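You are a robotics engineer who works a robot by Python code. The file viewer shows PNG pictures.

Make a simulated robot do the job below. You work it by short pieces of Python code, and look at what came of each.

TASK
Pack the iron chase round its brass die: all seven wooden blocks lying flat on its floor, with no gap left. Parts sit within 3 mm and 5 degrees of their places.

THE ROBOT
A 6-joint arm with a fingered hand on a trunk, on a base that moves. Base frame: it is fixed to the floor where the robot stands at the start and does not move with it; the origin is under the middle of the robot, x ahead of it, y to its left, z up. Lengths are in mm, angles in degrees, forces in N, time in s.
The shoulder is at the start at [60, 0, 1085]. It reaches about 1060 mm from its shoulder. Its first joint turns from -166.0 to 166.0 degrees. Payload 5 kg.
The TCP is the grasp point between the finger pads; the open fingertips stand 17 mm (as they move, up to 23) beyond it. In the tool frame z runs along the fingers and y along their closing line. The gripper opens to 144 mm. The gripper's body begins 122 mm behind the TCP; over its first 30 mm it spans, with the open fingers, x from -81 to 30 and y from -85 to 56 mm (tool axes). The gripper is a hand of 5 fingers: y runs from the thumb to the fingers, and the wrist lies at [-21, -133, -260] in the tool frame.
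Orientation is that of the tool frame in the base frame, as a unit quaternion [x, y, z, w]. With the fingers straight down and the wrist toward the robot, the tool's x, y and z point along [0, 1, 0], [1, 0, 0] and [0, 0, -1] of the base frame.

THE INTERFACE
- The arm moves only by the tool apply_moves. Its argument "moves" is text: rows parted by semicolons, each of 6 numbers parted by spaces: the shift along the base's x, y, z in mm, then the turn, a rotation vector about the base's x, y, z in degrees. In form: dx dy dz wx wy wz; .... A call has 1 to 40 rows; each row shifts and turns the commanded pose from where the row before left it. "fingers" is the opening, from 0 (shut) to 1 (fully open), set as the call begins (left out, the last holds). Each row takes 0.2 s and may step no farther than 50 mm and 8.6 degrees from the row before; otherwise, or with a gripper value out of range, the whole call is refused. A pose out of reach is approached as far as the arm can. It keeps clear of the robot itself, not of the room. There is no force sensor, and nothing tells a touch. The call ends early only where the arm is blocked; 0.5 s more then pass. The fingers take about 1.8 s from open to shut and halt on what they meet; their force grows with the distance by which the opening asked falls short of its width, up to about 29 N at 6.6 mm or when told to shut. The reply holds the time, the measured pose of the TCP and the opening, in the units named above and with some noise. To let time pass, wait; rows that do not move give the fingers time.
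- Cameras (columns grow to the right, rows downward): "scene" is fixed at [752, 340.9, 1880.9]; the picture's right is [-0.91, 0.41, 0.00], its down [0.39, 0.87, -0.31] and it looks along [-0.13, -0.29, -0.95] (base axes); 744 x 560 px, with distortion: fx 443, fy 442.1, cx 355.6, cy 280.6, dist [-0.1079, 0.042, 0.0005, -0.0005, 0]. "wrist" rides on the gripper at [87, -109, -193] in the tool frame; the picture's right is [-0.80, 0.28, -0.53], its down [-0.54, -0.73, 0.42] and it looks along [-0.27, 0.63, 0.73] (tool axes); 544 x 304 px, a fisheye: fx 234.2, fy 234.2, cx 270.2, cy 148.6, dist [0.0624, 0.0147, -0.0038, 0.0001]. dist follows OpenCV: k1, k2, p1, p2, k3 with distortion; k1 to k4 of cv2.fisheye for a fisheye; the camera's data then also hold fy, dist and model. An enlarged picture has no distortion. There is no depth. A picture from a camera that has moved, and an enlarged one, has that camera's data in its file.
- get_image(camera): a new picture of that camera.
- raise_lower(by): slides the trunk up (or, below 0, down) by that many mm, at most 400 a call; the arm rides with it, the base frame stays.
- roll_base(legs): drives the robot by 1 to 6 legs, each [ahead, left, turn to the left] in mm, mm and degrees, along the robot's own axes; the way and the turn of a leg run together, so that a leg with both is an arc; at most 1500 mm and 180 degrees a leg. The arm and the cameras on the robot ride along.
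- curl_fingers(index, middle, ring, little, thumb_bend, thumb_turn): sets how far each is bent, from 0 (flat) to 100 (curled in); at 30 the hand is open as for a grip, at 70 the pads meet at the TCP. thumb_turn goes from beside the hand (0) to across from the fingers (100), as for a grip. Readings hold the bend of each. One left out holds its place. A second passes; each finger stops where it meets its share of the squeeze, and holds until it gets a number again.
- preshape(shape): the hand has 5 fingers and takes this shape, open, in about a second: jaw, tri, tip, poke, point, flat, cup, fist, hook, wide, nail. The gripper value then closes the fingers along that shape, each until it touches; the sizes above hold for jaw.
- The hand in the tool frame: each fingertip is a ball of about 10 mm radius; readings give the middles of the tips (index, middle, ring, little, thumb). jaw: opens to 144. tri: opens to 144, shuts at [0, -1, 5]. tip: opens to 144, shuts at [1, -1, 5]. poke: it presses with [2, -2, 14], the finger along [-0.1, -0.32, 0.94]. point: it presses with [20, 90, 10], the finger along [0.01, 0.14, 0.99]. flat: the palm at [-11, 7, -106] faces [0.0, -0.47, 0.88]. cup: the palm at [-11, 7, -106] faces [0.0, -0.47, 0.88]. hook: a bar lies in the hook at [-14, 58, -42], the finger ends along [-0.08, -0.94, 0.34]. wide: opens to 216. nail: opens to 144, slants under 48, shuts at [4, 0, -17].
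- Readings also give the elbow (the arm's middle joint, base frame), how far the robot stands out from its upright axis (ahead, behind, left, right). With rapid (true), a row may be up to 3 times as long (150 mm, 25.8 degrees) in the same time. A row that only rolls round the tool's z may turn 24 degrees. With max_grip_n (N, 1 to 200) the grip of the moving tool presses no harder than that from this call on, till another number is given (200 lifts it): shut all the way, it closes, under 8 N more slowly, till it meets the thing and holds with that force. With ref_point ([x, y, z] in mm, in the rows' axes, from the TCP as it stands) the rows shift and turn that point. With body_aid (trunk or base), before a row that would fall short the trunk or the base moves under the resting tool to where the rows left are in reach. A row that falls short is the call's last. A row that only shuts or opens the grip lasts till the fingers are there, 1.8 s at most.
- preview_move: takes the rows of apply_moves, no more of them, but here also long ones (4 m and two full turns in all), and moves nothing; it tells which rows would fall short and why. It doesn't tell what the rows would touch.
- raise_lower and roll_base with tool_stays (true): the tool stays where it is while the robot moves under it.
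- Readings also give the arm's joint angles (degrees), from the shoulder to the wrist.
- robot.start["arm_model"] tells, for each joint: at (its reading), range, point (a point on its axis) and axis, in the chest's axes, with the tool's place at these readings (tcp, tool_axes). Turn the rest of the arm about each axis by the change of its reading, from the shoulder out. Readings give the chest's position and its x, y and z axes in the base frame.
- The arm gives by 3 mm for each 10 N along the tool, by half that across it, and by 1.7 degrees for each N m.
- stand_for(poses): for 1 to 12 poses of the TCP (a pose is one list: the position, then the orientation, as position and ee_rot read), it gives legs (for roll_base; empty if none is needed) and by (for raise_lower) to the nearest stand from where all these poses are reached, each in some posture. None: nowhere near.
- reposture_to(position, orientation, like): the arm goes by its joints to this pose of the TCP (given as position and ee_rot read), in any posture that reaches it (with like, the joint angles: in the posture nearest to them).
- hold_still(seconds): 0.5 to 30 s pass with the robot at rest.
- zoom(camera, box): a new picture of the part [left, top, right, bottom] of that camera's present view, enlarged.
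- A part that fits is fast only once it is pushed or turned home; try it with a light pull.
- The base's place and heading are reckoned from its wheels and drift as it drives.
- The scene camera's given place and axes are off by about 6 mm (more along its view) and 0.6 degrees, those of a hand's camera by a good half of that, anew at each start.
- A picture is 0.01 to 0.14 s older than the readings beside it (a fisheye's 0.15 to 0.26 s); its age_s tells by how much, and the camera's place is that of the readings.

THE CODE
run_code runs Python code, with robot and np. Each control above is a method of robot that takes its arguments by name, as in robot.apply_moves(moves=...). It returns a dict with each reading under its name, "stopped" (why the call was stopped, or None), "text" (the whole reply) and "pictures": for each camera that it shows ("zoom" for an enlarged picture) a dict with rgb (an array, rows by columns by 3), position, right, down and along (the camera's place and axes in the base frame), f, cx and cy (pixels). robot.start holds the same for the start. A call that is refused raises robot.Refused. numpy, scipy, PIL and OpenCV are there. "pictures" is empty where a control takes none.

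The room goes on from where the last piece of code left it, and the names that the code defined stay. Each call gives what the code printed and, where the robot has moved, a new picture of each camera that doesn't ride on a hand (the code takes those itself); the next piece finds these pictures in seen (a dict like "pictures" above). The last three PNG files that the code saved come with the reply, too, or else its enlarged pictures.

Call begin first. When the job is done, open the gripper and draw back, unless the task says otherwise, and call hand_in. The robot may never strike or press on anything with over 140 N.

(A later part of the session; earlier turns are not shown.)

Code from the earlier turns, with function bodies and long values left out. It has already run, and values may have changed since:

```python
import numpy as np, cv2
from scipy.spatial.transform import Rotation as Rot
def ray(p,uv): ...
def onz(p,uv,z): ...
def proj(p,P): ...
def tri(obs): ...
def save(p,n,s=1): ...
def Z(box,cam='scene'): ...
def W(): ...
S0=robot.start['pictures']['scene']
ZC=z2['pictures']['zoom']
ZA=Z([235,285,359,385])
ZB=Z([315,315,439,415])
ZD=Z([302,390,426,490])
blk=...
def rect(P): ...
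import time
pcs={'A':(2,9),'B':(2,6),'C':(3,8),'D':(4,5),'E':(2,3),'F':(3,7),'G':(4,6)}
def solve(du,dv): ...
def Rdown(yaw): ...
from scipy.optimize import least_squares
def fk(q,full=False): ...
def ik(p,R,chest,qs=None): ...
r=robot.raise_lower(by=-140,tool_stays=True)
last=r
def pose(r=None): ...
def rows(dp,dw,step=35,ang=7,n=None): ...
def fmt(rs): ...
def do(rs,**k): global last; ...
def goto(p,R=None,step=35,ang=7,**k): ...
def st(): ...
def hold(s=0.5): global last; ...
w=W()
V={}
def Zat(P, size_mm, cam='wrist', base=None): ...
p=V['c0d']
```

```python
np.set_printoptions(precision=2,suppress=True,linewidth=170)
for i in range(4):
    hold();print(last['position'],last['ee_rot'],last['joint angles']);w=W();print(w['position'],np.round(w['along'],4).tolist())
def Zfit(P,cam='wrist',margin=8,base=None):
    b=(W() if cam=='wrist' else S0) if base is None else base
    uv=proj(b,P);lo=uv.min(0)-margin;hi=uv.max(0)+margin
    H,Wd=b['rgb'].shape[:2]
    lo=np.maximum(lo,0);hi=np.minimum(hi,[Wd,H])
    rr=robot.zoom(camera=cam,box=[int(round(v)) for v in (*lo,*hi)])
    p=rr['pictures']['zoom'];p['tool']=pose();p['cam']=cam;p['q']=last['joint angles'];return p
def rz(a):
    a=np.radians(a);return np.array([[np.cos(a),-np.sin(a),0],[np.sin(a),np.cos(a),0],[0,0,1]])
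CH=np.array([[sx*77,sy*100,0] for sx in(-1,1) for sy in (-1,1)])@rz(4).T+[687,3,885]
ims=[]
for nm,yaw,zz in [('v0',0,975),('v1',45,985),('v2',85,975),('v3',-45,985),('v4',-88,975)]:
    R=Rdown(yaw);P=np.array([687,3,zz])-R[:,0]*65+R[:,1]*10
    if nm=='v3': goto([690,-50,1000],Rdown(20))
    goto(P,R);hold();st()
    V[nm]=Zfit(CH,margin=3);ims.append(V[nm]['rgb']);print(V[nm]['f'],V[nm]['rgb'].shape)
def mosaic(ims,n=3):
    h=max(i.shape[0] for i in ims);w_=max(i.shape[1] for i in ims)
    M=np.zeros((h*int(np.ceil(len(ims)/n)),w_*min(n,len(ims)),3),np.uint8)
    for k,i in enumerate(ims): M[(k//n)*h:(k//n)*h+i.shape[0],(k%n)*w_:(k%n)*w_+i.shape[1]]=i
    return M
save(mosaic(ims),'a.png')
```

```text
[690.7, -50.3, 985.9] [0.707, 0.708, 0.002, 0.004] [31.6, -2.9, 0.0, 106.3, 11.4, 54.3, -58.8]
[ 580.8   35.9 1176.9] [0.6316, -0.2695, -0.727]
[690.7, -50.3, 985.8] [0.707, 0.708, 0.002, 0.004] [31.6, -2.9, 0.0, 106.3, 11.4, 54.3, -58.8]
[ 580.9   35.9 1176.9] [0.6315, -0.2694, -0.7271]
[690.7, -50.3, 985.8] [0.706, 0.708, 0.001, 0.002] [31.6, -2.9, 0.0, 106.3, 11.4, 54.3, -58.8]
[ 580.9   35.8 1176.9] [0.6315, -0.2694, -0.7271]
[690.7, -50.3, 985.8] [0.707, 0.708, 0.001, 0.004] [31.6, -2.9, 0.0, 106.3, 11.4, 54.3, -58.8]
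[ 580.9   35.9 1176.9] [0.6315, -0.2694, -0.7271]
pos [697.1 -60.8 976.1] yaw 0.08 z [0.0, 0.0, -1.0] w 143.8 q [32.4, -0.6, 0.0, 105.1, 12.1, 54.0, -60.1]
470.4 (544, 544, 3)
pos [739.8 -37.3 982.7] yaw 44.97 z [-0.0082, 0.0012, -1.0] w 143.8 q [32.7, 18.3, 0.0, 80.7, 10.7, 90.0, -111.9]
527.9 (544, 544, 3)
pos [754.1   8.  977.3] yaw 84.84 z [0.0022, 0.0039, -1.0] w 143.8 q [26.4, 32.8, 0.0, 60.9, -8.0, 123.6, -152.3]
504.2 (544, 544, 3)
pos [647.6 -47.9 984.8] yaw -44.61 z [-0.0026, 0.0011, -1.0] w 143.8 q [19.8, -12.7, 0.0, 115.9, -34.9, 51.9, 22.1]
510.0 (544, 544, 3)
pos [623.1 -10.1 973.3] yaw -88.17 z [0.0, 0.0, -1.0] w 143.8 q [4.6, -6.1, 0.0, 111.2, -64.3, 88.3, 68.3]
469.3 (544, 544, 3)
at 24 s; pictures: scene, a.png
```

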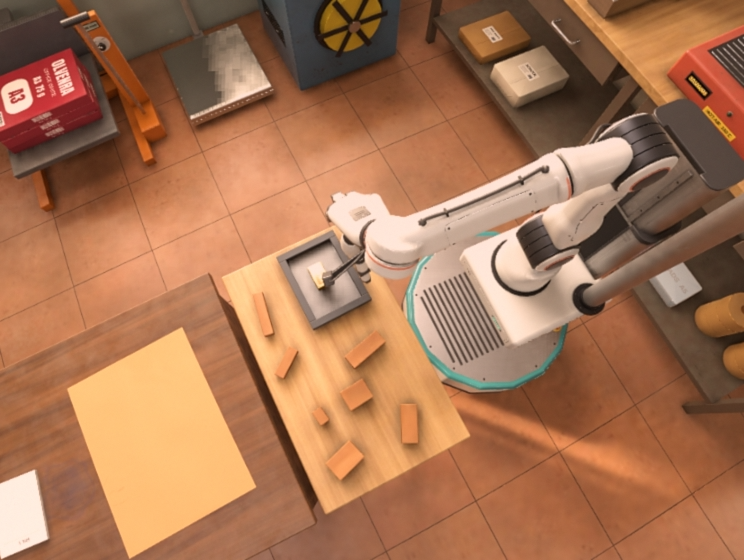

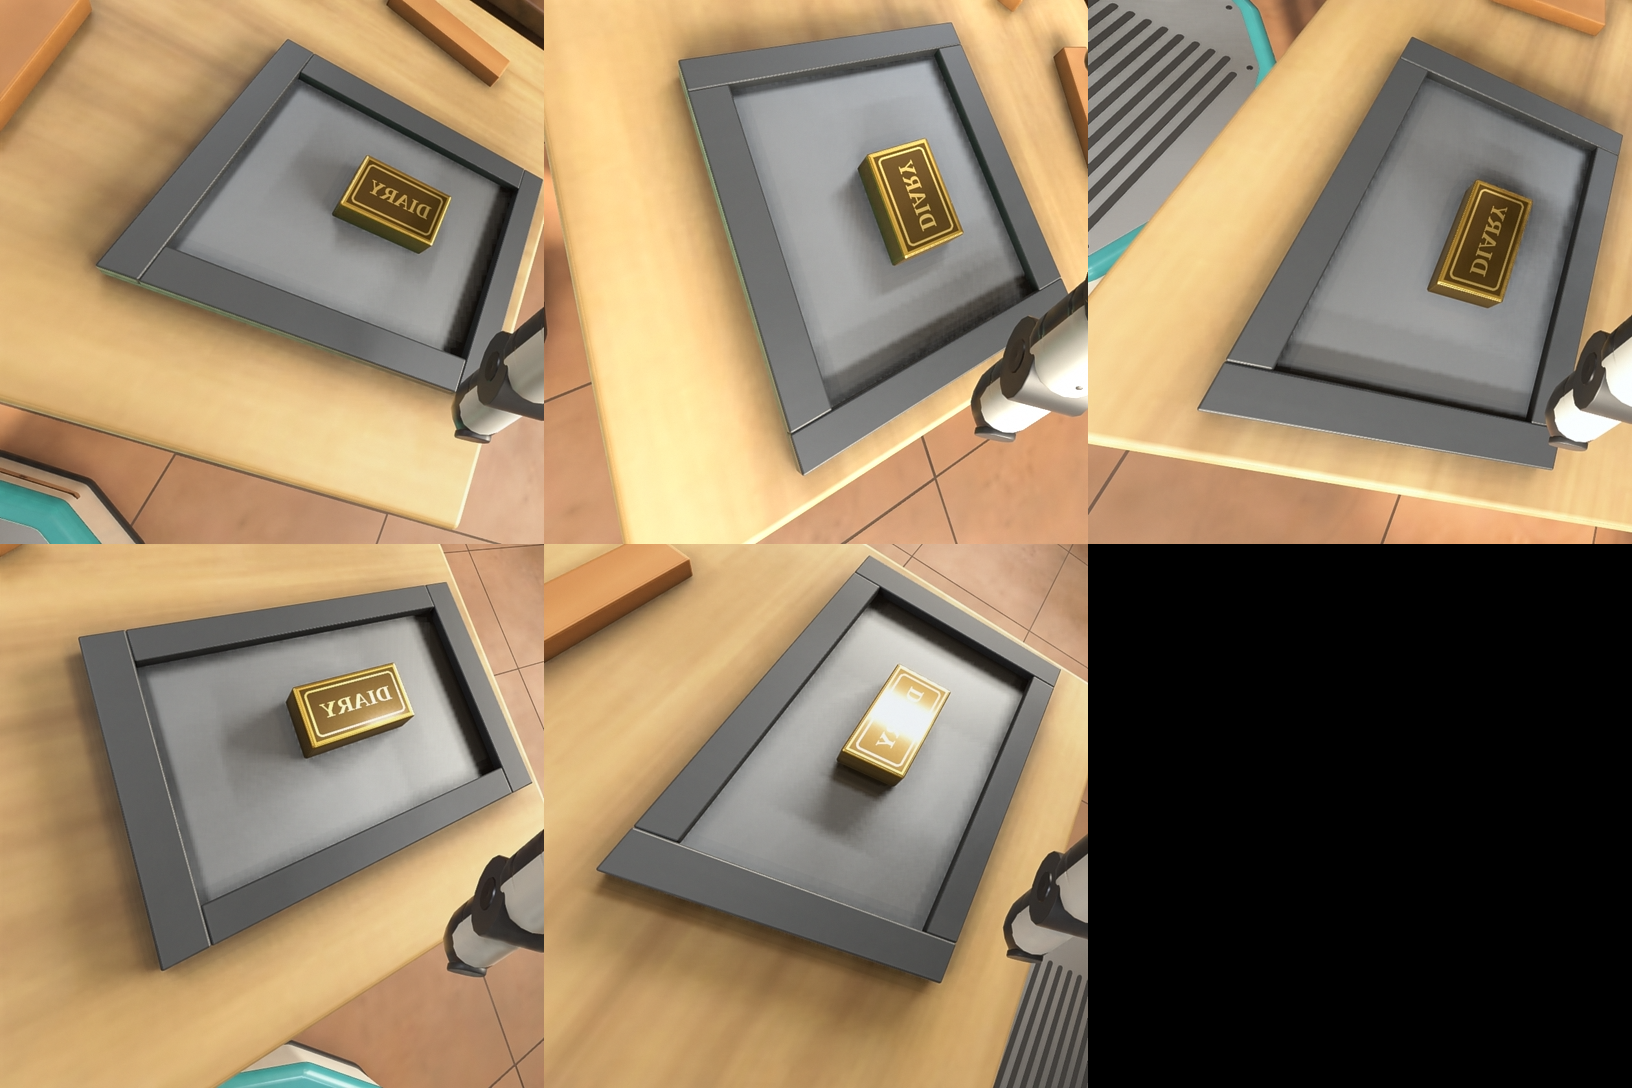

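```python
def Rc(p):
    M=np.stack([p['right'],p['down'],p['along']],1);u,s,vt=np.linalg.svd(M);return u@vt
# nominal hand-eye from many readings
Rs=[];ts=[]
for i in range(12):
    hold();w=W();p_,R_=pose();Rs.append(R_.T@Rc(w));
for k in V:
    p_,R_=V[k]['tool'];Rs.append(R_.T@Rc(V[k]))
RCT=Rot.from_matrix(np.array(Rs)).mean().as_matrix()
print(np.round(RCT.T,4).tolist(),np.degrees((Rot.from_matrix(np.array(Rs))*Rot.from_matrix(RCT).inv()).as_rotvec().std(0)))
for k in V:
    Rt=Rc(V[k])@RCT.T;ts.append(Rt.T@(V[k]['position']-V[k]['tool'][0]))
print(np.array(ts));TCT=np.mean(ts,0)
ZC['cam']='scene'
obs={'v0':{'O-+':(97,265),'O++':(288,39),'I++':(301,72),'I+-':(517,188),'I--':(465,360),'I-+':(165,247),'D++':(367,155),'D+-':(451,196),'D--':(433,245),'D-+':(342,199),'B-+':(333,215),'B--':(420,253)},
'v1':{'O-+':(135,59),'O++':(408,23),'O--':(259,474),'I-+':(186,85),'I++':(396,48),'I+-':(496,289),'I--':(288,409),'D-+':(322,153),'D++':(380,138),'D+-':(419,234),'D--':(360,259)},
'v2':{'O--':(111,408),'O-+':(324,37),'O++':(534,135),'O+-':(465,469),'I--':(187,368),'I-+':(339,69),'I++':(507,147),'I+-':(447,421),'D-+':(387,180),'D++':(444,199),'D+-':(415,303),'D--':(349,288)},
'v3':{'O++':(80,93),'O+-':(446,39),'O--':(531,238),'O-+':(165,424),'I++':(133,117),'I+-':(433,65),'I--':(502,223),'I-+':(204,361),'B++':(287,150),'B-+':(305,213)},
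'v4':{'O++':(53,325),'O+-':(325,12),'O--':(517,127),'O-+':(397,438),'I++':(134,297),'I+-':(336,42),'I--':(488,131),'I-+':(382,389),'B-+':(351,242)},
'ZC':{'I+-':(190,188),'I--':(395,86),'I-+':(543,356),'I++':(331,465),'O+-':(144,175),'O--':(409,46),'O-+':(591,369),'O++':(316,511),'D+-':(290,225),'D--':(352,195),'D-+':(403,290),'D++':(340,321)}}
V['ZC']=ZC
def corr(p,c):
    R=Rc(p);q=dict(p);q['position']=p['position']+R@c[:3];R2=R@Rot.from_rotvec(np.radians(c[3:6])).as_matrix()
    q['right'],q['down'],q['along']=R2.T;return q
names=['cx','cy','yaw','zt','a','b','wall','du','dv','da','db','zd','zf']
def cpt(m,k):
    s=np.array([1 if c=='+' else -1 for c in k[1:]])
    if k[0]=='O': q=np.r_[s*(m[4:6]/2+m[6]),m[3]]
    elif k[0]=='I': q=np.r_[s*m[4:6]/2,m[3]]
    elif k[0]=='D': q=np.r_[m[7:9]+s*m[9:11]/2,m[11]]
    else: q=np.r_[m[7:9]+s*m[9:11]/2,m[12]]
    return rz(m[2])@q+[m[0],m[1],0]
def res(x):
    m=x[:13];out=[]
    for v,o in obs.items():
        p=corr(V[v],x[19:25] if v=='ZC' else x[13:19])
        out+=list((proj(p,[cpt(m,k) for k in o])-np.array(list(o.values()))).ravel())
    return np.r_[out,x[13:16]/3,x[16:19]/.35,x[19:22]/6,x[22:25]/.6]
x0=np.r_[687,3,4,885,119,165,17,6,-6,35,58,897,873,np.zeros(12)]
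s=least_squares(res,x0);xb=s.x
print(dict(zip(names,np.round(xb[:13],2).tolist())));print(xb[13:19],xb[19:25]);print(np.sqrt(np.mean(s.fun**2)),np.abs(s.fun).max())
print(np.sqrt(np.diag(np.linalg.inv(s.jac.T@s.jac))))
```

```text
[[-0.7956, 0.2846, -0.5347], [-0.5437, -0.7246, 0.4234], [-0.267, 0.6276, 0.7313]] [0.08 0.02 0.07]
[[  85.5  -108.86 -191.97]
 [  85.5  -108.86 -191.97]
 [  87.06 -109.26 -192.86]
 [  85.44 -110.75 -192.46]
 [  87.41 -112.13 -191.31]
 [  84.53 -108.71 -191.95]
 [  86.52 -107.53 -193.68]]
{'cx': 699.85, 'cy': 1.54, 'yaw': 4.24, 'zt': 883.73, 'a': 119.24, 'b': 165.81, 'wall': 17.28, 'du': 6.45, 'dv': -5.96, 'da': 34.62, 'db': 58.61, 'zd': 895.32, 'zf': 878.16}
[-1.63 -1.34 -3.69  0.03  0.39  0.02] [-2.15  1.98 -0.23 -0.1  -0.58 -0.07]
1.5515733918153864 6.578406973603592
[0.14 0.11 0.29 4.34 0.97 1.32 0.17 0.18 0.17 0.37 0.52 4.26 4.43 1.88 1.64 2.06 0.2  0.19 0.24 4.61 4.66 5.68 0.25 0.25 0.3 ]
at 30 s; pictures: scene
```

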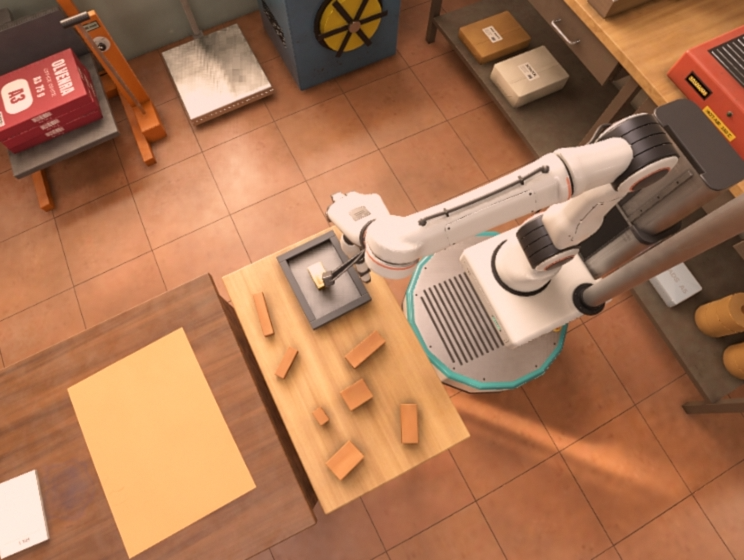

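```python
def report(x,VV):
    m=x[:13]
    for v,o in obs.items():
        p=corr(VV[v],x[19:25] if v=='ZC' else x[13:19])
        e=proj(p,[cpt(m,k) for k in o])-np.array(list(o.values()))
        print(v,' '.join('%s(%.1f,%.1f)'%(k,*ee) for k,ee in zip(o,e)))
report(xb,V)
V2={}
for k in V:
    p=dict(V[k])
    if k!='ZC':
        Rt=Rc(p)@RCT.T;p['position']=p['tool'][0]+Rt@np.array([87,-109,-193.])
        print(k,V[k]['position']-p['position'], Rot.from_matrix(Rt@p['tool'][1].T).as_rotvec(degrees=True))
    V2[k]=p
Vb=V;V=V2;s2=least_squares(res,x0);V=Vb
print(dict(zip(names,np.round(s2.x[:13],2).tolist())));print(s2.x[13:19],s2.x[19:25]);print(np.sqrt(np.mean(s2.fun**2)),np.abs(s2.fun).max())
report(s2.x,V2)
```

```text
v0 O-+(2.7,2.3) O++(1.7,2.1) I++(0.5,1.8) I+-(1.8,1.6) I--(2.0,0.4) I-+(3.3,0.2) D++(1.4,1.3) D+-(1.5,2.3) D--(-0.1,2.5) D-+(-1.2,6.6) B-+(1.4,-0.9) B--(3.0,0.7)
v1 O-+(0.2,0.8) O++(0.1,-1.2) O--(2.4,0.3) I-+(-0.8,-1.5) I++(-1.4,-0.5) I+-(0.5,-0.1) I--(2.3,-0.4) D-+(1.8,1.4) D++(3.1,-0.7) D+-(2.4,-1.4) D--(2.6,-0.5)
v2 O--(-1.5,-1.6) O-+(-1.4,-0.9) O++(-1.1,-0.2) O+-(-0.7,-2.8) I--(-2.9,-0.5) I-+(0.2,0.7) I++(0.8,-1.5) I+-(-4.6,-1.0) D-+(0.9,-1.6) D++(-0.0,0.9) D+-(-1.8,-1.2) D--(-1.1,-5.3)
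v3 O++(-0.9,-1.1) O+-(-0.8,-1.4) O--(0.3,-0.3) O-+(-1.6,1.5) I++(1.3,-0.6) I+-(0.1,-2.8) I--(-1.5,-0.3) I-+(-2.6,-0.4) B++(-1.5,3.6) B-+(0.2,-1.1)
v4 O++(-1.5,-0.4) O+-(-0.7,-0.2) O--(-1.6,-0.8) O-+(-0.5,0.3) I++(-2.1,1.1) I+-(-1.1,1.4) I--(0.8,1.9) I-+(-0.7,-0.9) B-+(-1.1,-0.2)
ZC I+-(-0.8,-1.0) I--(0.0,0.7) I-+(1.3,-1.1) I++(0.5,-0.9) O+-(0.8,-0.8) O--(0.4,-0.1) O-+(-0.0,-0.4) O++(-0.5,-0.4) D+-(-0.6,0.3) D--(-1.5,0.1) D-+(-0.4,1.7) D++(0.8,1.8)
c0 [ 0.15 -1.51 -1.03] [-0.02  0.17 -0.08]
c0d [ 0.15 -1.51 -1.03] [-0.02  0.17 -0.08]
v0 [-0.26  0.06 -0.13] [ 0.07  0.17 -0.08]
v1 [-0.14 -2.33 -0.54] [-0.03 -0.03 -0.1 ]
v2 [-0.69 -3.07 -1.7 ] [ 0.04 -0.01 -0.12]
v3 [-1.54 -1.96 -1.05] [-0.01 -0.02 -0.13]
v4 [-0.43 -1.49  0.68] [-0.04  0.    0.02]
{'cx': 700.14, 'cy': 3.6, 'yaw': 4.11, 'zt': 892.08, 'a': 117.85, 'b': 163.27, 'wall': 17.01, 'du': 6.04, 'dv': -6.05, 'da': 34.2, 'db': 57.76, 'zd': 904.08, 'zf': 886.95}
[ 0.4  -4.44 -5.93 -0.14  0.47  0.03] [-3.83 -1.79  4.88 -0.27 -0.52  0.05]
1.643645082139906 5.550773994032625
v0 O-+(-0.3,-0.9) O++(0.1,-0.7) I++(-1.2,-1.1) I+-(0.1,-0.7) I--(-0.4,-1.9) I-+(0.5,-2.7) D++(-0.3,-1.2) D+-(0.0,0.1) D--(-1.8,0.4) D-+(-3.2,4.2) B-+(-0.6,-3.1) B--(1.3,-1.3)
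v1 O-+(2.0,1.0) O++(1.4,-1.0) O--(4.0,-1.0) I-+(0.8,-1.4) I++(0.0,-0.4) I+-(1.4,-0.7) I--(3.7,-1.4) D-+(3.0,1.5) D++(4.4,-0.7) D+-(3.6,-1.3) D--(3.8,-0.4)
v2 O--(-1.9,-0.6) O-+(-2.2,0.7) O++(-1.9,1.3) O+-(-1.8,-2.2) I--(-3.7,0.7) I-+(-0.7,2.2) I++(0.0,0.0) I+-(-5.6,-0.1) D-+(-0.4,-0.2) D++(-1.1,2.2) D+-(-3.2,0.3) D--(-2.6,-3.8)
v3 O++(1.0,0.7) O+-(-0.4,-0.1) O--(0.5,1.3) O-+(0.6,3.1) I++(2.9,1.1) I+-(0.5,-1.5) I--(-1.2,1.4) I-+(-0.8,1.4) B++(0.2,5.5) B-+(1.8,0.9)
v4 O++(-1.8,-0.5) O+-(-0.4,-1.1) O--(-0.6,-0.9) O-+(0.7,0.6) I++(-2.2,0.9) I+-(-0.8,0.6) I--(1.8,1.8) I-+(0.5,-0.6) B-+(0.5,-0.5)
ZC I+-(-1.0,-0.4) I--(0.2,1.0) I-+(1.2,-1.1) I++(0.1,-0.7) O+-(0.7,-0.2) O--(0.6,0.3) O-+(-0.3,-0.4) O++(-0.7,-0.2) D+-(-0.4,-0.2) D--(-1.2,-0.5) D-+(-0.2,1.1) D++(1.0,1.3)
at 30 s; pictures: none, as the robot has not moved
```

```python
BP={'A':(860,29,84.7+.3),'B':(852,156,40.3),'C':(679,199,16.6),'D':(737,282,8.5),'E':(827,293,103.6),'F':(659,385,66.5),'G':(815,397,19.6)}
U=11.68
def bcorn(k,z0=872,z1=892):
    x,y,a=BP[k];w_,l=np.array(pcs[k])*U
    return np.array([[sx*l/2,sy*w_/2,z] for sx in(-1,1) for sy in(-1,1) for z in(z0,z1)])@rz(a).T+[x,y,0]
CH=np.array([[sx*77,sy*100,0] for sx in(-1,1) for sy in (-1,1)])@rz(4.2).T+[700,2,885]
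DI=np.array([[6+sx*18,-6+sy*30,z] for sx in(-1,1) for sy in (-1,1) for z in (875,900)])@rz(4.2).T+[700,2,0]
V['v4d']=Zfit(DI,margin=10)
goto([690,-50,1000],Rdown(0))
ims=[]
# tilted views: camera looks more steeply / more flatly
for nm,P,R in [('t0',[730,-70,990],Rot.from_euler('y',18,degrees=True).as_matrix()@Rdown(0)),('t1',[640,-40,975],Rot.from_euler('y',-22,degrees=True).as_matrix()@Rdown(0))]:
    goto(P,R);hold();st()
    V[nm]=Zfit(CH,margin=3);V[nm+'d']=Zfit(DI,margin=10);ims+=[V[nm]['rgb'],V[nm+'d']['rgb']]
goto([800,20,965],Rdown(0));hold();st()
for k in 'AB':
    V['b0'+k]=Zfit(bcorn(k),margin=5);ims.append(V['b0'+k]['rgb'])
goto([700,180,965],Rdown(0));hold();st()
for k in 'CDE':
    V['b1'+k]=Zfit(bcorn(k),margin=5);ims.append(V['b1'+k]['rgb'])
save(mosaic(ims),'a.png')
```

```text
pos [728.7 -70.  986.8] yaw -0.16 z [-0.3089, 0.0018, -0.9511] w 143.9 q [26.6, 16.3, 0.0, 79.0, -13.9, 80.3, -51.3]
pos [642.  -41.2 975.2] yaw -0.12 z [0.3736, -0.0047, -0.9276] w 143.9 q [43.0, -18.8, 0.0, 132.2, 57.4, 44.8, -101.2]
pos [798.6  18.9 966.7] yaw 0.00 z [0.0, 0.0028, -1.0] w 143.9 q [18.3, 8.7, 0.0, 95.5, 4.0, 48.2, -39.8]
pos [699.6 183.4 966.7] yaw -0.00 z [-0.0014, -0.0042, -1.0] w 143.9 q [-1.3, -10.9, 0.0, 116.8, -12.7, 43.3, -9.0]
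at 42 s; pictures: scene, a.png
```

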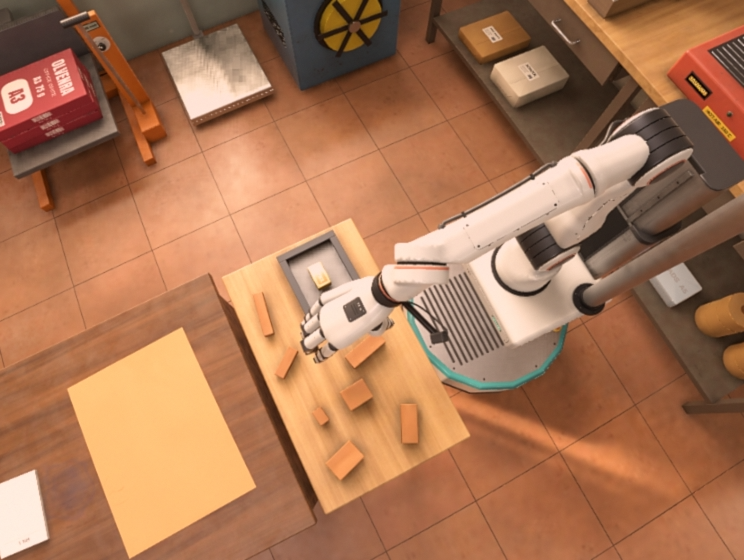

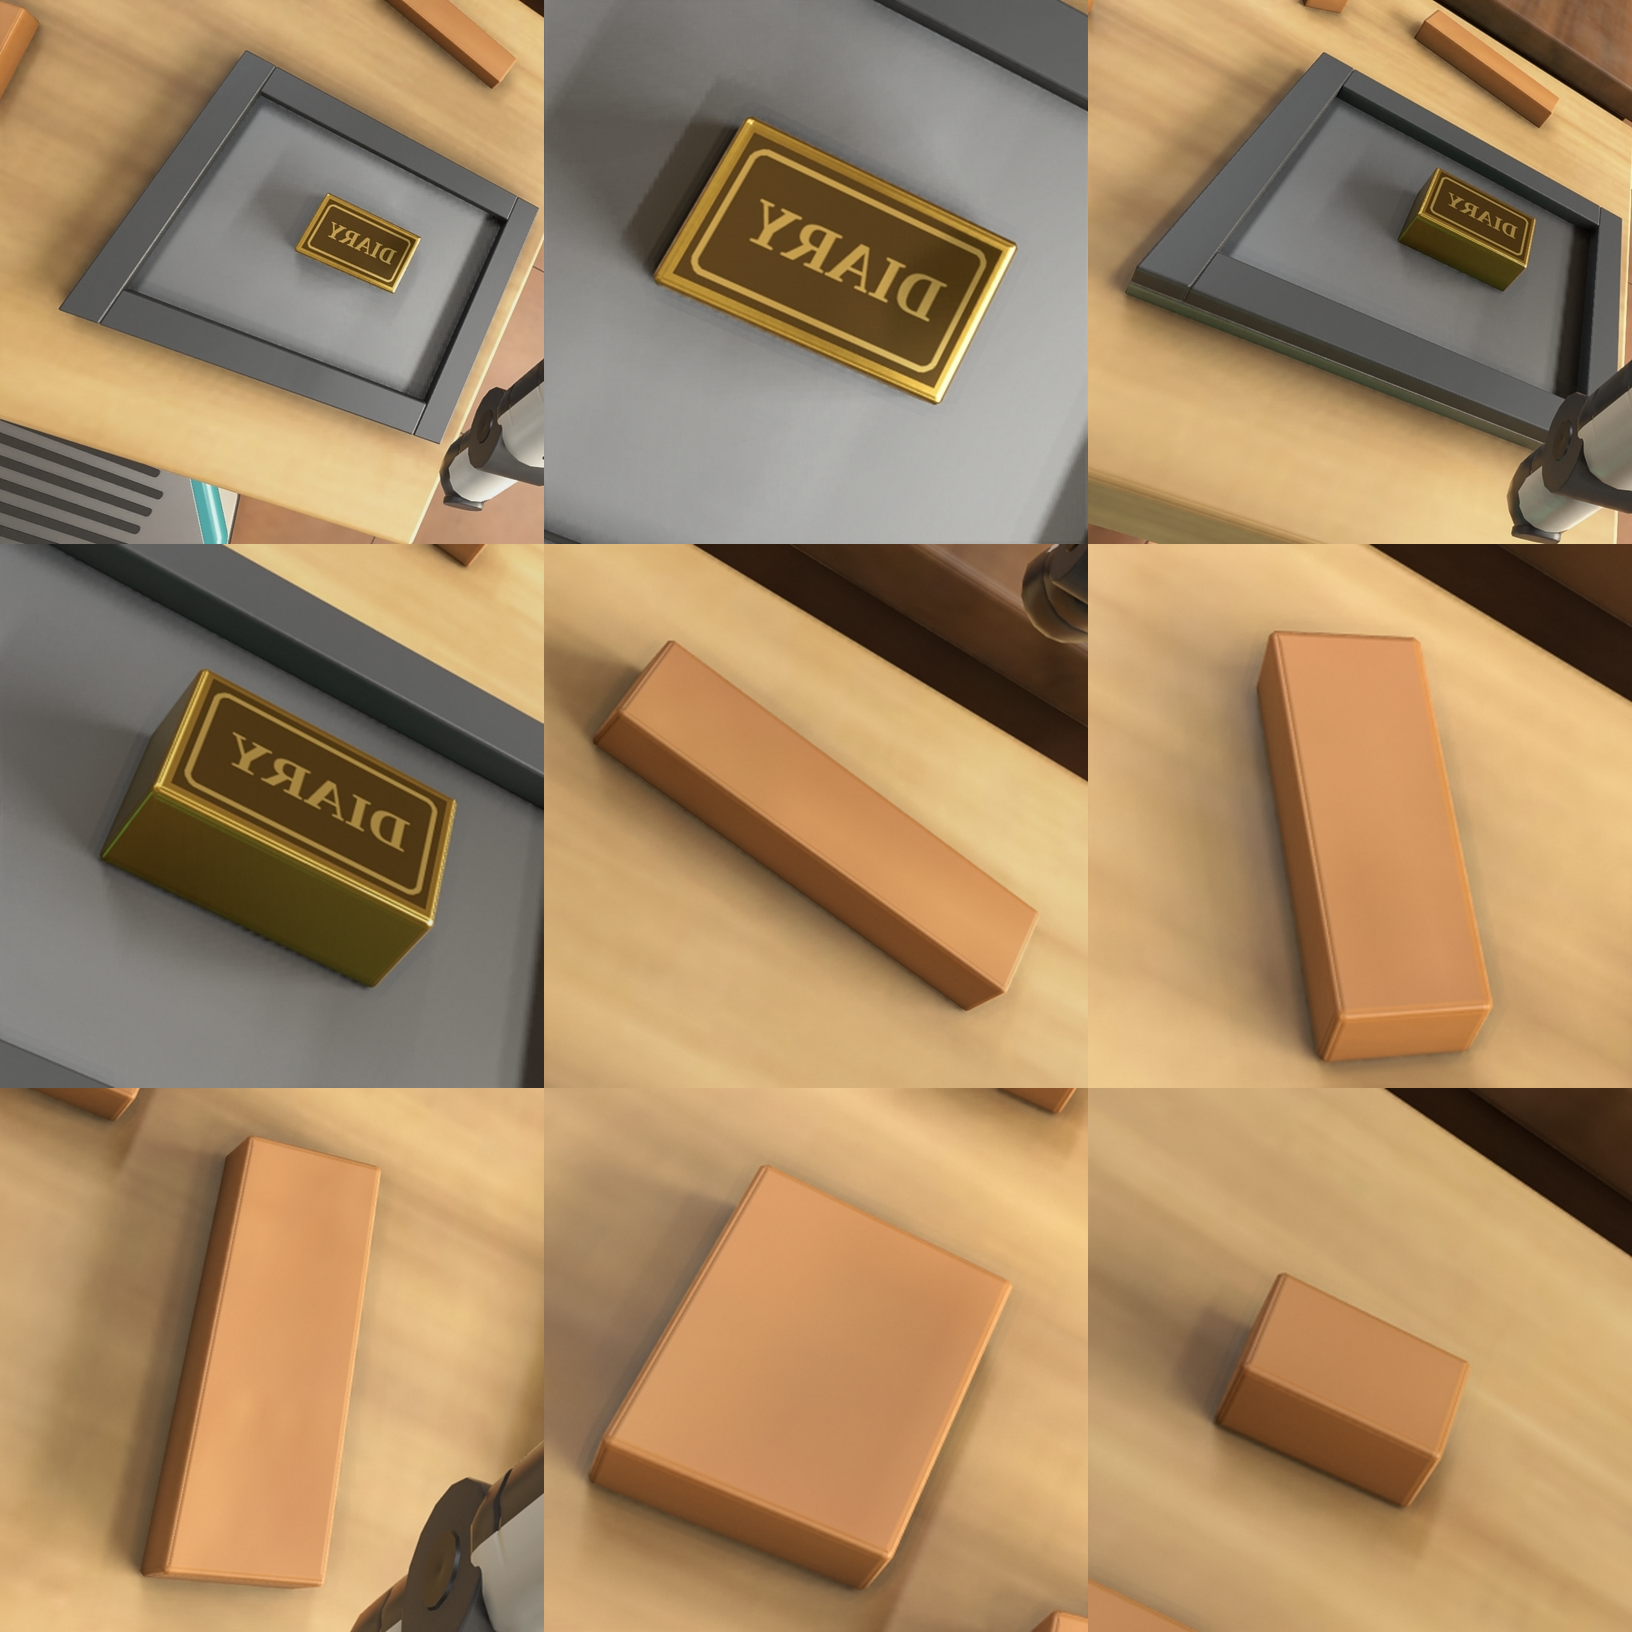

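```python
src=r'''
from scipy.ndimage import map_coordinates, gaussian_filter
def pj(p,P):
    Q=P-p['position'];z=Q@p['along']
    return np.stack([Q@p['right']/z*p['f']+p['cx'],Q@p['down']/z*p['f']+p['cy']],-1)
BE=[]
for ax in range(3):
    o=[i for i in range(3) if i!=ax]
    for s1 in(-1,1):
        for s2 in(-1,1): BE.append((ax,o[0],s1,o[1],s2))
def box_edges(c,R,dim,r):
    # returns list of (A,B,n1,n2,r): axis of the rounded edge
    out=[];h=np.array(dim)/2-r
    for ax,i,s1,j,s2 in BE:
        m=c+R[:,i]*s1*h[i]+R[:,j]*s2*h[j]
        out.append((m-R[:,ax]*h[ax],m+R[:,ax]*h[ax],R[:,i]*s1,R[:,j]*s2,r))
    return out
def edge_kind(e,cam):
    A,B,n1,n2,r=e;v=cam-(A+B)/2;v=v/np.linalg.norm(v);a,b=n1@v,n2@v
    if r==0: return 'i' if (a>0.03 and b>0.03) else None
    if a<=0 and b<=0: return None
    if a>0 and b>0: return 'i' if min(a,b)>0.12 else ('s' if min(a,b)<0.02 else None)
    return 's'
def edge_pts(e,kind,t,cam):
    A,B,n1,n2,r=e;P=A+(B-A)*t[:,None]
    if r==0: return P
    if kind=='i': return P+r*(n1+n2)/np.sqrt(2)
    n=np.cross(B-A,A-cam);n/=np.linalg.norm(n)
    if n@(n1+n2)<0:n=-n
    return P+r*n
def hidden(P,cam,boxes,eps=1.2):
    hid=np.zeros(len(P),bool)
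    for c,R,dim in boxes:
        o=(cam-c)@R;d=(P-cam)@R;h=np.array(dim)/2
        with np.errstate(all='ignore'):
            t1=(-h-o)/d;t2=(h-o)/d
        tn=np.minimum(t1,t2).max(1);tf=np.maximum(t1,t2).min(1)
        hid|=(tn<tf)&(tn<1-eps/np.linalg.norm(d,axis=1))&(tf>0)
    return hid
def prep(p):
    if 'sm' not in p: p['sm']=gaussian_filter(p['rgb'].astype(np.float32),(0.7,0.7,0))
    return p['sm']
def measure(img,p,e,kind,rng,boxes=(),sp=9,thr=3.0,mask=None):
    cam=p['position'];ends=pj(p,edge_pts(e,kind,np.array([0.,1]),cam));L=np.linalg.norm(ends[1]-ends[0])
    if L<14 or L>6000 or min((e[0]-cam)@p['along'],(e[1]-cam)@p['along'])<20: return None
    n=max(2,int(L/sp));t=np.linspace(min(.3,6/L),1-min(.3,6/L),n)
    P=edge_pts(e,kind,t,cam);uv=pj(p,P);d=(ends[1]-ends[0])/L;nr=np.array([-d[1],d[0]])
    H,Wd=img.shape[:2];ok=(uv[:,0]>4)&(uv[:,0]<Wd-5)&(uv[:,1]>4)&(uv[:,1]<H-5)
    if len(boxes): ok&=~hidden(P,cam,boxes)
    if mask is not None:
        ii=np.clip(np.round(uv).astype(int),0,[Wd-1,H-1]);ok&=~mask[ii[:,1],ii[:,0]]
    if ok.sum()<1: return None
    t=t[ok];uv=uv[ok];s=np.arange(-rng-1,rng+1.01,0.5)
    G=uv[:,None,None,:]+s[None,:,None,None]*nr+np.array([-3,-1.5,0,1.5,3])[None,None,:,None]*d
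    prof=np.stack([map_coordinates(img[...,c],[G[...,1],G[...,0]],order=1,mode='nearest').mean(2) for c in range(3)],-1)
    g=np.linalg.norm(prof[:,2:]-prof[:,:-2],axis=2);ss=s[1:-1]
    gw=g*np.exp(-0.5*(ss/(rng*0.9))**2)
    pk=np.zeros_like(g,bool);pk[:,1:-1]=(g[:,1:-1]>=g[:,:-2])&(g[:,1:-1]>=g[:,2:])
    k=np.clip(np.argmax(gw*pk,1),1,len(ss)-2);ar=np.arange(len(k))
    a,b,c=g[ar,k-1],g[ar,k],g[ar,k+1];off=np.clip(0.5*(a-c)/np.minimum(a-2*b+c,-1e-6),-1,1)
    good=(b>thr)&pk[ar,k]
    if good.sum()<1:return None
    return t[good],(uv+(ss[k]+0.5*off)[:,None]*nr)[good],nr
def chase_edges(m):
    R=rz(m['yaw']);o=np.array([m['cx'],m['cy'],0]);ez=np.array([0,0,1.]);r=0.5;out={}
    hi=np.array([m['a'],m['b']])/2;ho=hi+m['wall']
    for i in(0,1):
        j=1-i
        for s in(-1,1):
            n=R[:,i]*s;tg=R[:,j]
            c=o+n*(ho[i]-r)+ez*(m['zt']-r);out['O',i,s]=(c-tg*(ho[j]-1),c+tg*(ho[j]-1),n,ez,r)
            c=o+n*(hi[i]+r)+ez*(m['zt']-r);out['I',i,s]=(c-tg*hi[j],c+tg*hi[j],-n,ez,r)
            c=o+n*hi[i]+ez*m['zf'];out['F',i,s]=(c-tg*hi[j],c+tg*hi[j],-n,ez,0)
    return out
def chase_boxes(m):
    R=rz(m['yaw']);o=np.array([m['cx'],m['cy'],(m['zt']+m['zb'])/2]);h=m['zt']-m['zb']-.6;w=m['wall']
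    return [(o+R[:,0]*s*(m['a']+w)/2,R,(w-.6,m['b']+2*w-.6,h)) for s in(-1,1)]+[(o+R[:,1]*s*(m['b']+w)/2,R,(m['a']+2*w-.6,w-.6,h)) for s in(-1,1)]
def die_box(m):
    R=rz(m['yaw']);return (np.array([m['cx'],m['cy'],(m['zd']+m['zf'])/2])+R@[m['du'],m['dv'],0],rz(m['yaw']+m['dyaw']),(m['da'],m['db'],m['zd']-m['zf']))
def shrink(b,s=1.0): return (b[0],b[1],np.array(b[2])-s)
def draw(img,p,edges,boxes=(),S=2,col=(0,255,0),pts=None):
    im=cv2.resize(img,None,fx=S,fy=S,interpolation=cv2.INTER_CUBIC) if S!=1 else img.copy()
    for e in edges:
        k=edge_kind(e,p['position'])
        if k is None: continue
        L=np.linalg.norm(np.diff(pj(p,np.array(e[:2])),axis=0))
        if L>6000: continue
        P=edge_pts(e,k,np.linspace(0,1,max(3,int(L/4))),p['position']);P=P[~hidden(P,p['position'],boxes)]
        for u in (pj(p,P)+.5)*S-.5: cv2.circle(im,(int(u[0]*16),int(u[1]*16)),12,col,-1,cv2.LINE_AA,4)
    return im
'''
exec(src)
M=dict(cx=699.9,cy=2,yaw=4.2,zt=886,a=119,b=165.5,wall=17.2,zf=876,zb=872,du=6.2,dv=-6,dyaw=0,da=34.6,db=58.3,zd=899,h=15.5)
for k in BP:
    M[k+'x'],M[k+'y'],M[k+'a']=BP[k];M[k+'w'],M[k+'l']=np.array(pcs[k])*11.68-.7
def blk_box(m,k): return (np.array([m[k+'x'],m[k+'y'],m['zb']+m['h']/2]),rz(m[k+'a']),(m[k+'l'],m[k+'w'],m['h']))
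# first heights from hand-picked corners
HE=xb[13:19].copy();SC=xb[19:25].copy()
def height(p,top,bot,zb):
    B=onz(p,bot,zb)[0];d=ray(p,top)[0];o=p['position'];t=((B-o)[:2]@d[:2])/(d[:2]@d[:2]);return (o+t*d-B)[2]
print('E',height(corr(V['b1E'],HE),(1243-1088,1366-1088),(1215-1088,1422-1088),871),height(corr(V['b1E'],HE),(1440-1088,1457-1088),(1407-1088,1508-1088),871))
print('B',height(corr(V['b0B'],HE),(1343-1088,1010-544),(1322-1088,1062-544),871))
print('A',height(corr(V['b0A'],HE),(1004-544,992-544),(967-544,1010-544),871))
print('die',height(corr(V['t1d'],HE),(155,792-544),(100,857-544),875),height(corr(V['t1d'],HE),(434,924-544),(373,988-544),875))
print('wall out',height(corr(V['t1'],HE),(1138-1088,264),(1125-1088,291),871))
print('wall in',height(corr(V['c0d'],HE),(332/2,12/2),(322/2,35/2),875),height(corr(V['t1'],HE),(1343-1088,86),(1336-1088,97),875))
```

```text
E 16.584698576709457 16.542474231304595
B 19.61879110799896
A 15.739144997079165
die 20.854765949384273 22.463065916312416
wall out 16.782585360274652
wall in 9.170816342523267 8.77030935486755
at 42 s; pictures: none, as the robot has not moved
```

```python
for nm,p in (('ZA',ZA),('ZB',ZB),('ZD',ZD)): p['cam']='scene';V[nm]=p
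for k in('c0','c0d'): V[k]['cam']='wrist'
grp={k:('S' if V[k]['cam']=='scene' else k[:2]) for k in V}
M.update(zt=884,zf=875,zb=869,zd=897,h=17)
for i in range(6): M['he%d'%i]=HE[i];M['sc%d'%i]=SC[i]
for g in set(grp.values())-{'S'}:
    for i in range(6): M[g+'_%d'%i]=0.
def camof(m,v):
    g=grp[v]
    if g=='S': return corr(V[v],np.array([m['sc%d'%i] for i in range(6)]))
    return corr(V[v],np.array([m['he%d'%i]+m[g+'_%d'%i] for i in range(6)]))
def all_edges(m,keys='ABCDEFG'):
    E={('ch',)+k:e for k,e in chase_edges(m).items()}
    for i,e in enumerate(box_edges(*die_box(m),0.9)): E['die',i]=e
    for k in keys:
        for i,e in enumerate(box_edges(*blk_box(m,k),0.9)): E[k,i]=e
    return E
def all_boxes(m): return chase_boxes(m)+[shrink(die_box(m))]+[shrink(blk_box(m,k)) for k in 'ABCDEFG']
def prior(m):
    o=[m['he%d'%i]/(3 if i<3 else .35) for i in range(6)]+[m['sc%d'%i]/(7 if i<3 else .6) for i in range(6)]
    for g in set(grp.values())-{'S'}: o+=[m[g+'_%d'%i]/(1.2 if i<3 else .15) for i in range(6)]
    o+=[(m['zf']-m['zb']-5)/5,m['dyaw']/1]
    return np.array(o)
def ba(M,free,rng_mm,views=None,use=lambda k:True):
    E=all_edges(M);bx=all_boxes(M);data=[]
    for v in (views or V):
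        p=camof(M,v);img=prep(V[v]);lst=[]
        for k,e in E.items():
            if not use(k):continue
            kind=edge_kind(e,p['position'])
            if kind is None: continue
            dist=max(50,(e[0]-p['position'])@p['along']);rng=max(2.0,rng_mm*p['f']/dist)
            r_=measure(img,p,e,kind,rng,bx,sp=14)
            if r_ is not None: lst.append((k,kind,*r_,(1 if kind=='s' else .5)/np.sqrt(max(1,len(r_[0])/6))))
        data.append((v,lst))
    def f(x):
        m=dict(M);m.update(zip(free,x));E=all_edges(m);out=[]
        for v,lst in data:
            p=camof(m,v)
            for k,kind,t,uv,nr,wt in lst: out.append(wt*((pj(p,edge_pts(E[k],kind,t,p['position']))-uv)@nr)/.5)
        out=np.concatenate(out);sc=max(1.0,rng_mm*1.5)
        return np.r_[np.sign(out)*sc*np.sqrt(np.log1p((out/sc)**2)),prior(m)]
    s=least_squares(f,[M[k] for k in free],max_nfev=5,x_scale='jac');M=dict(M);M.update(zip(free,s.x))
    print('rng',rng_mm,'n',len(s.fun),'rms',np.sqrt(np.mean(s.fun**2)))
    return M,s
def show(M,vs,S=1):
    return mosaic([draw(V[v]['rgb'],camof(M,v),all_edges(M).values(),all_boxes(M),S=S) for v in vs])
# start the blocks from the scene picture
for k,(p,uv) in blk.items():
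    c,L,an=rect(onz(corr(p,SC),uv,886));M[k+'x'],M[k+'y']=c
save(show(M,['v0','t0','t1','t1d','b0A','b0B','b1C','b1D','b1E']),'a.png')
```

```text
at 42 s; pictures: a.png
```

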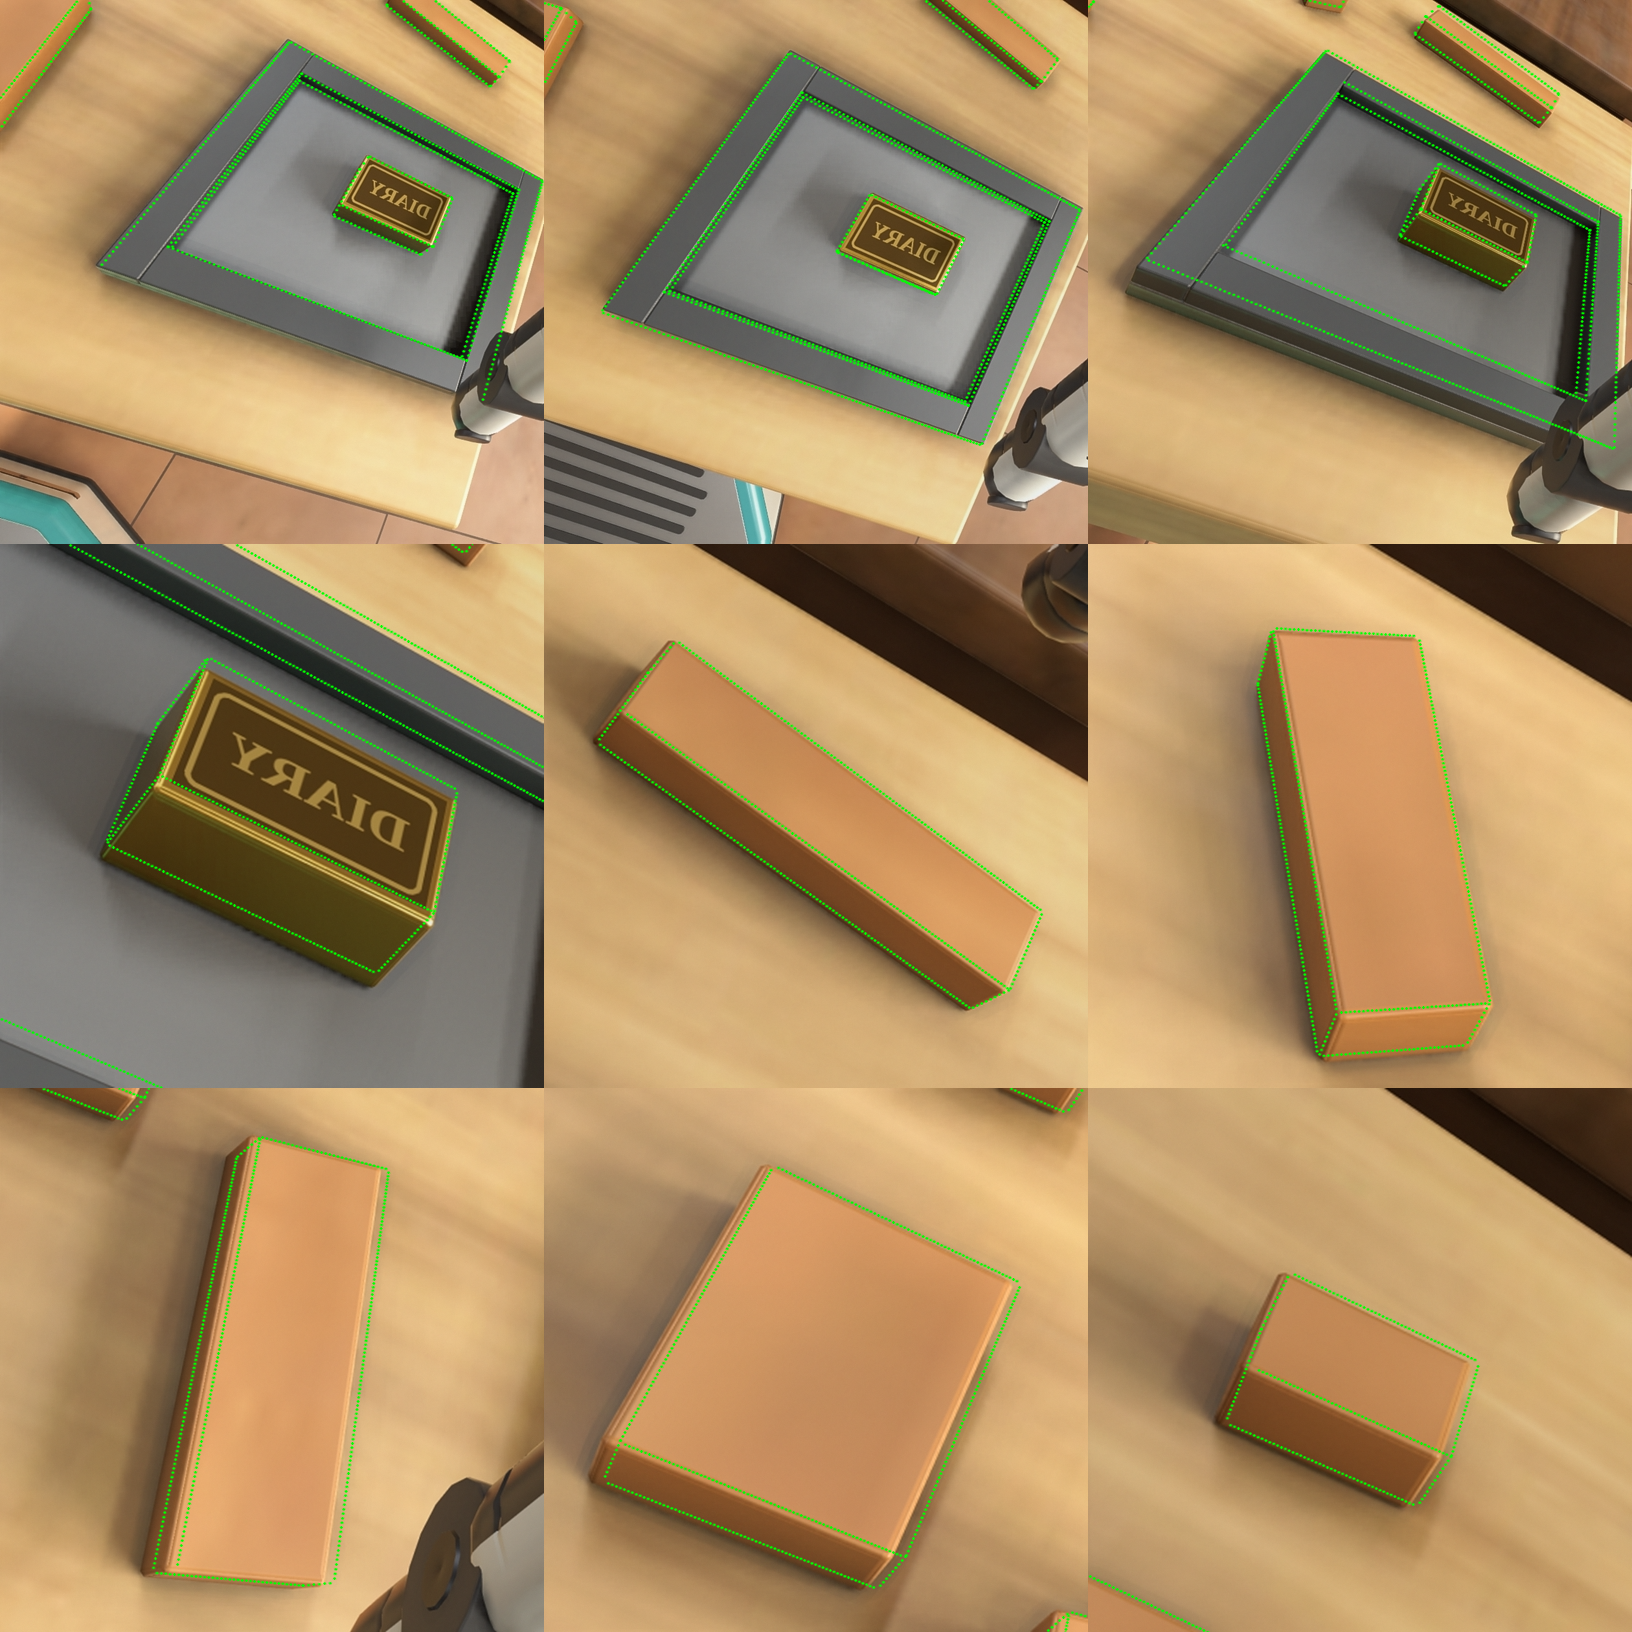

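```python
t0=time.time()
gfree=[g+'_%d'%i for g in set(grp.values())-{'S'} for i in range(3)]
M1,s=ba(M,gfree+[k+c for k in 'ABCDEFG' for c in 'xya'],3.5,use=lambda k:k[:2]!=('ch','F'));print(time.time()-t0)
M1,s=ba(M1,list(M1),2,use=lambda k:k[:2]!=('ch','F'));print(time.time()-t0)
save(show(M1,['v0','t0','t1','t1d','b0A','b0B','b1C','b1D','b1E']),'a.png')
print({k:round(float(v),2) for k,v in M1.items() if '_' not in k})
```

```text
rng 3.5 n 3448 rms 2.2098431308965276
17.20509362220764
rng 2 n 3408 rms 1.1384541027241395
46.407799243927
{'cx': 700.08, 'cy': 0.71, 'yaw': 4.19, 'zt': 877.4, 'a': 120.82, 'b': 168.49, 'wall': 17.45, 'zf': 866.57, 'zb': 859.37, 'du': 6.19, 'dv': -5.99, 'dyaw': -0.05, 'da': 34.72, 'db': 59.0, 'zd': 890.34, 'h': 18.44, 'Ax': 864.07, 'Ay': 25.03, 'Aa': 84.61, 'Aw': 23.09, 'Al': 106.09, 'Bx': 855.69, 'By': 154.47, 'Ba': 40.46, 'Bw': 23.27, 'Bl': 70.69, 'Cx': 677.53, 'Cy': 198.79, 'Ca': 16.54, 'Cw': 35.26, 'Cl': 94.59, 'Dx': 737.08, 'Dy': 284.57, 'Da': 7.81, 'Dw': 47.43, 'Dl': 59.28, 'Ex': 829.91, 'Ey': 295.84, 'Ea': 101.99, 'Ew': 23.62, 'El': 34.74, 'Fx': 654.82, 'Fy': 390.47, 'Fa': 66.62, 'Fw': 33.54, 'Fl': 84.02, 'Gx': 817.16, 'Gy': 403.59, 'Ga': 19.93, 'Gw': 47.57, 'Gl': 70.61, 'he0': -2.08, 'sc0': -12.34, 'he1': -0.15, 'sc1': -11.6, 'he2': -1.62, 'sc2': -8.82, 'he3': -0.16, 'sc3': -0.89, 'he4': 0.19, 'sc4': 0.01, 'he5': 0.07, 'sc5': -0.23}
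at 42 s; pictures: a.png
```

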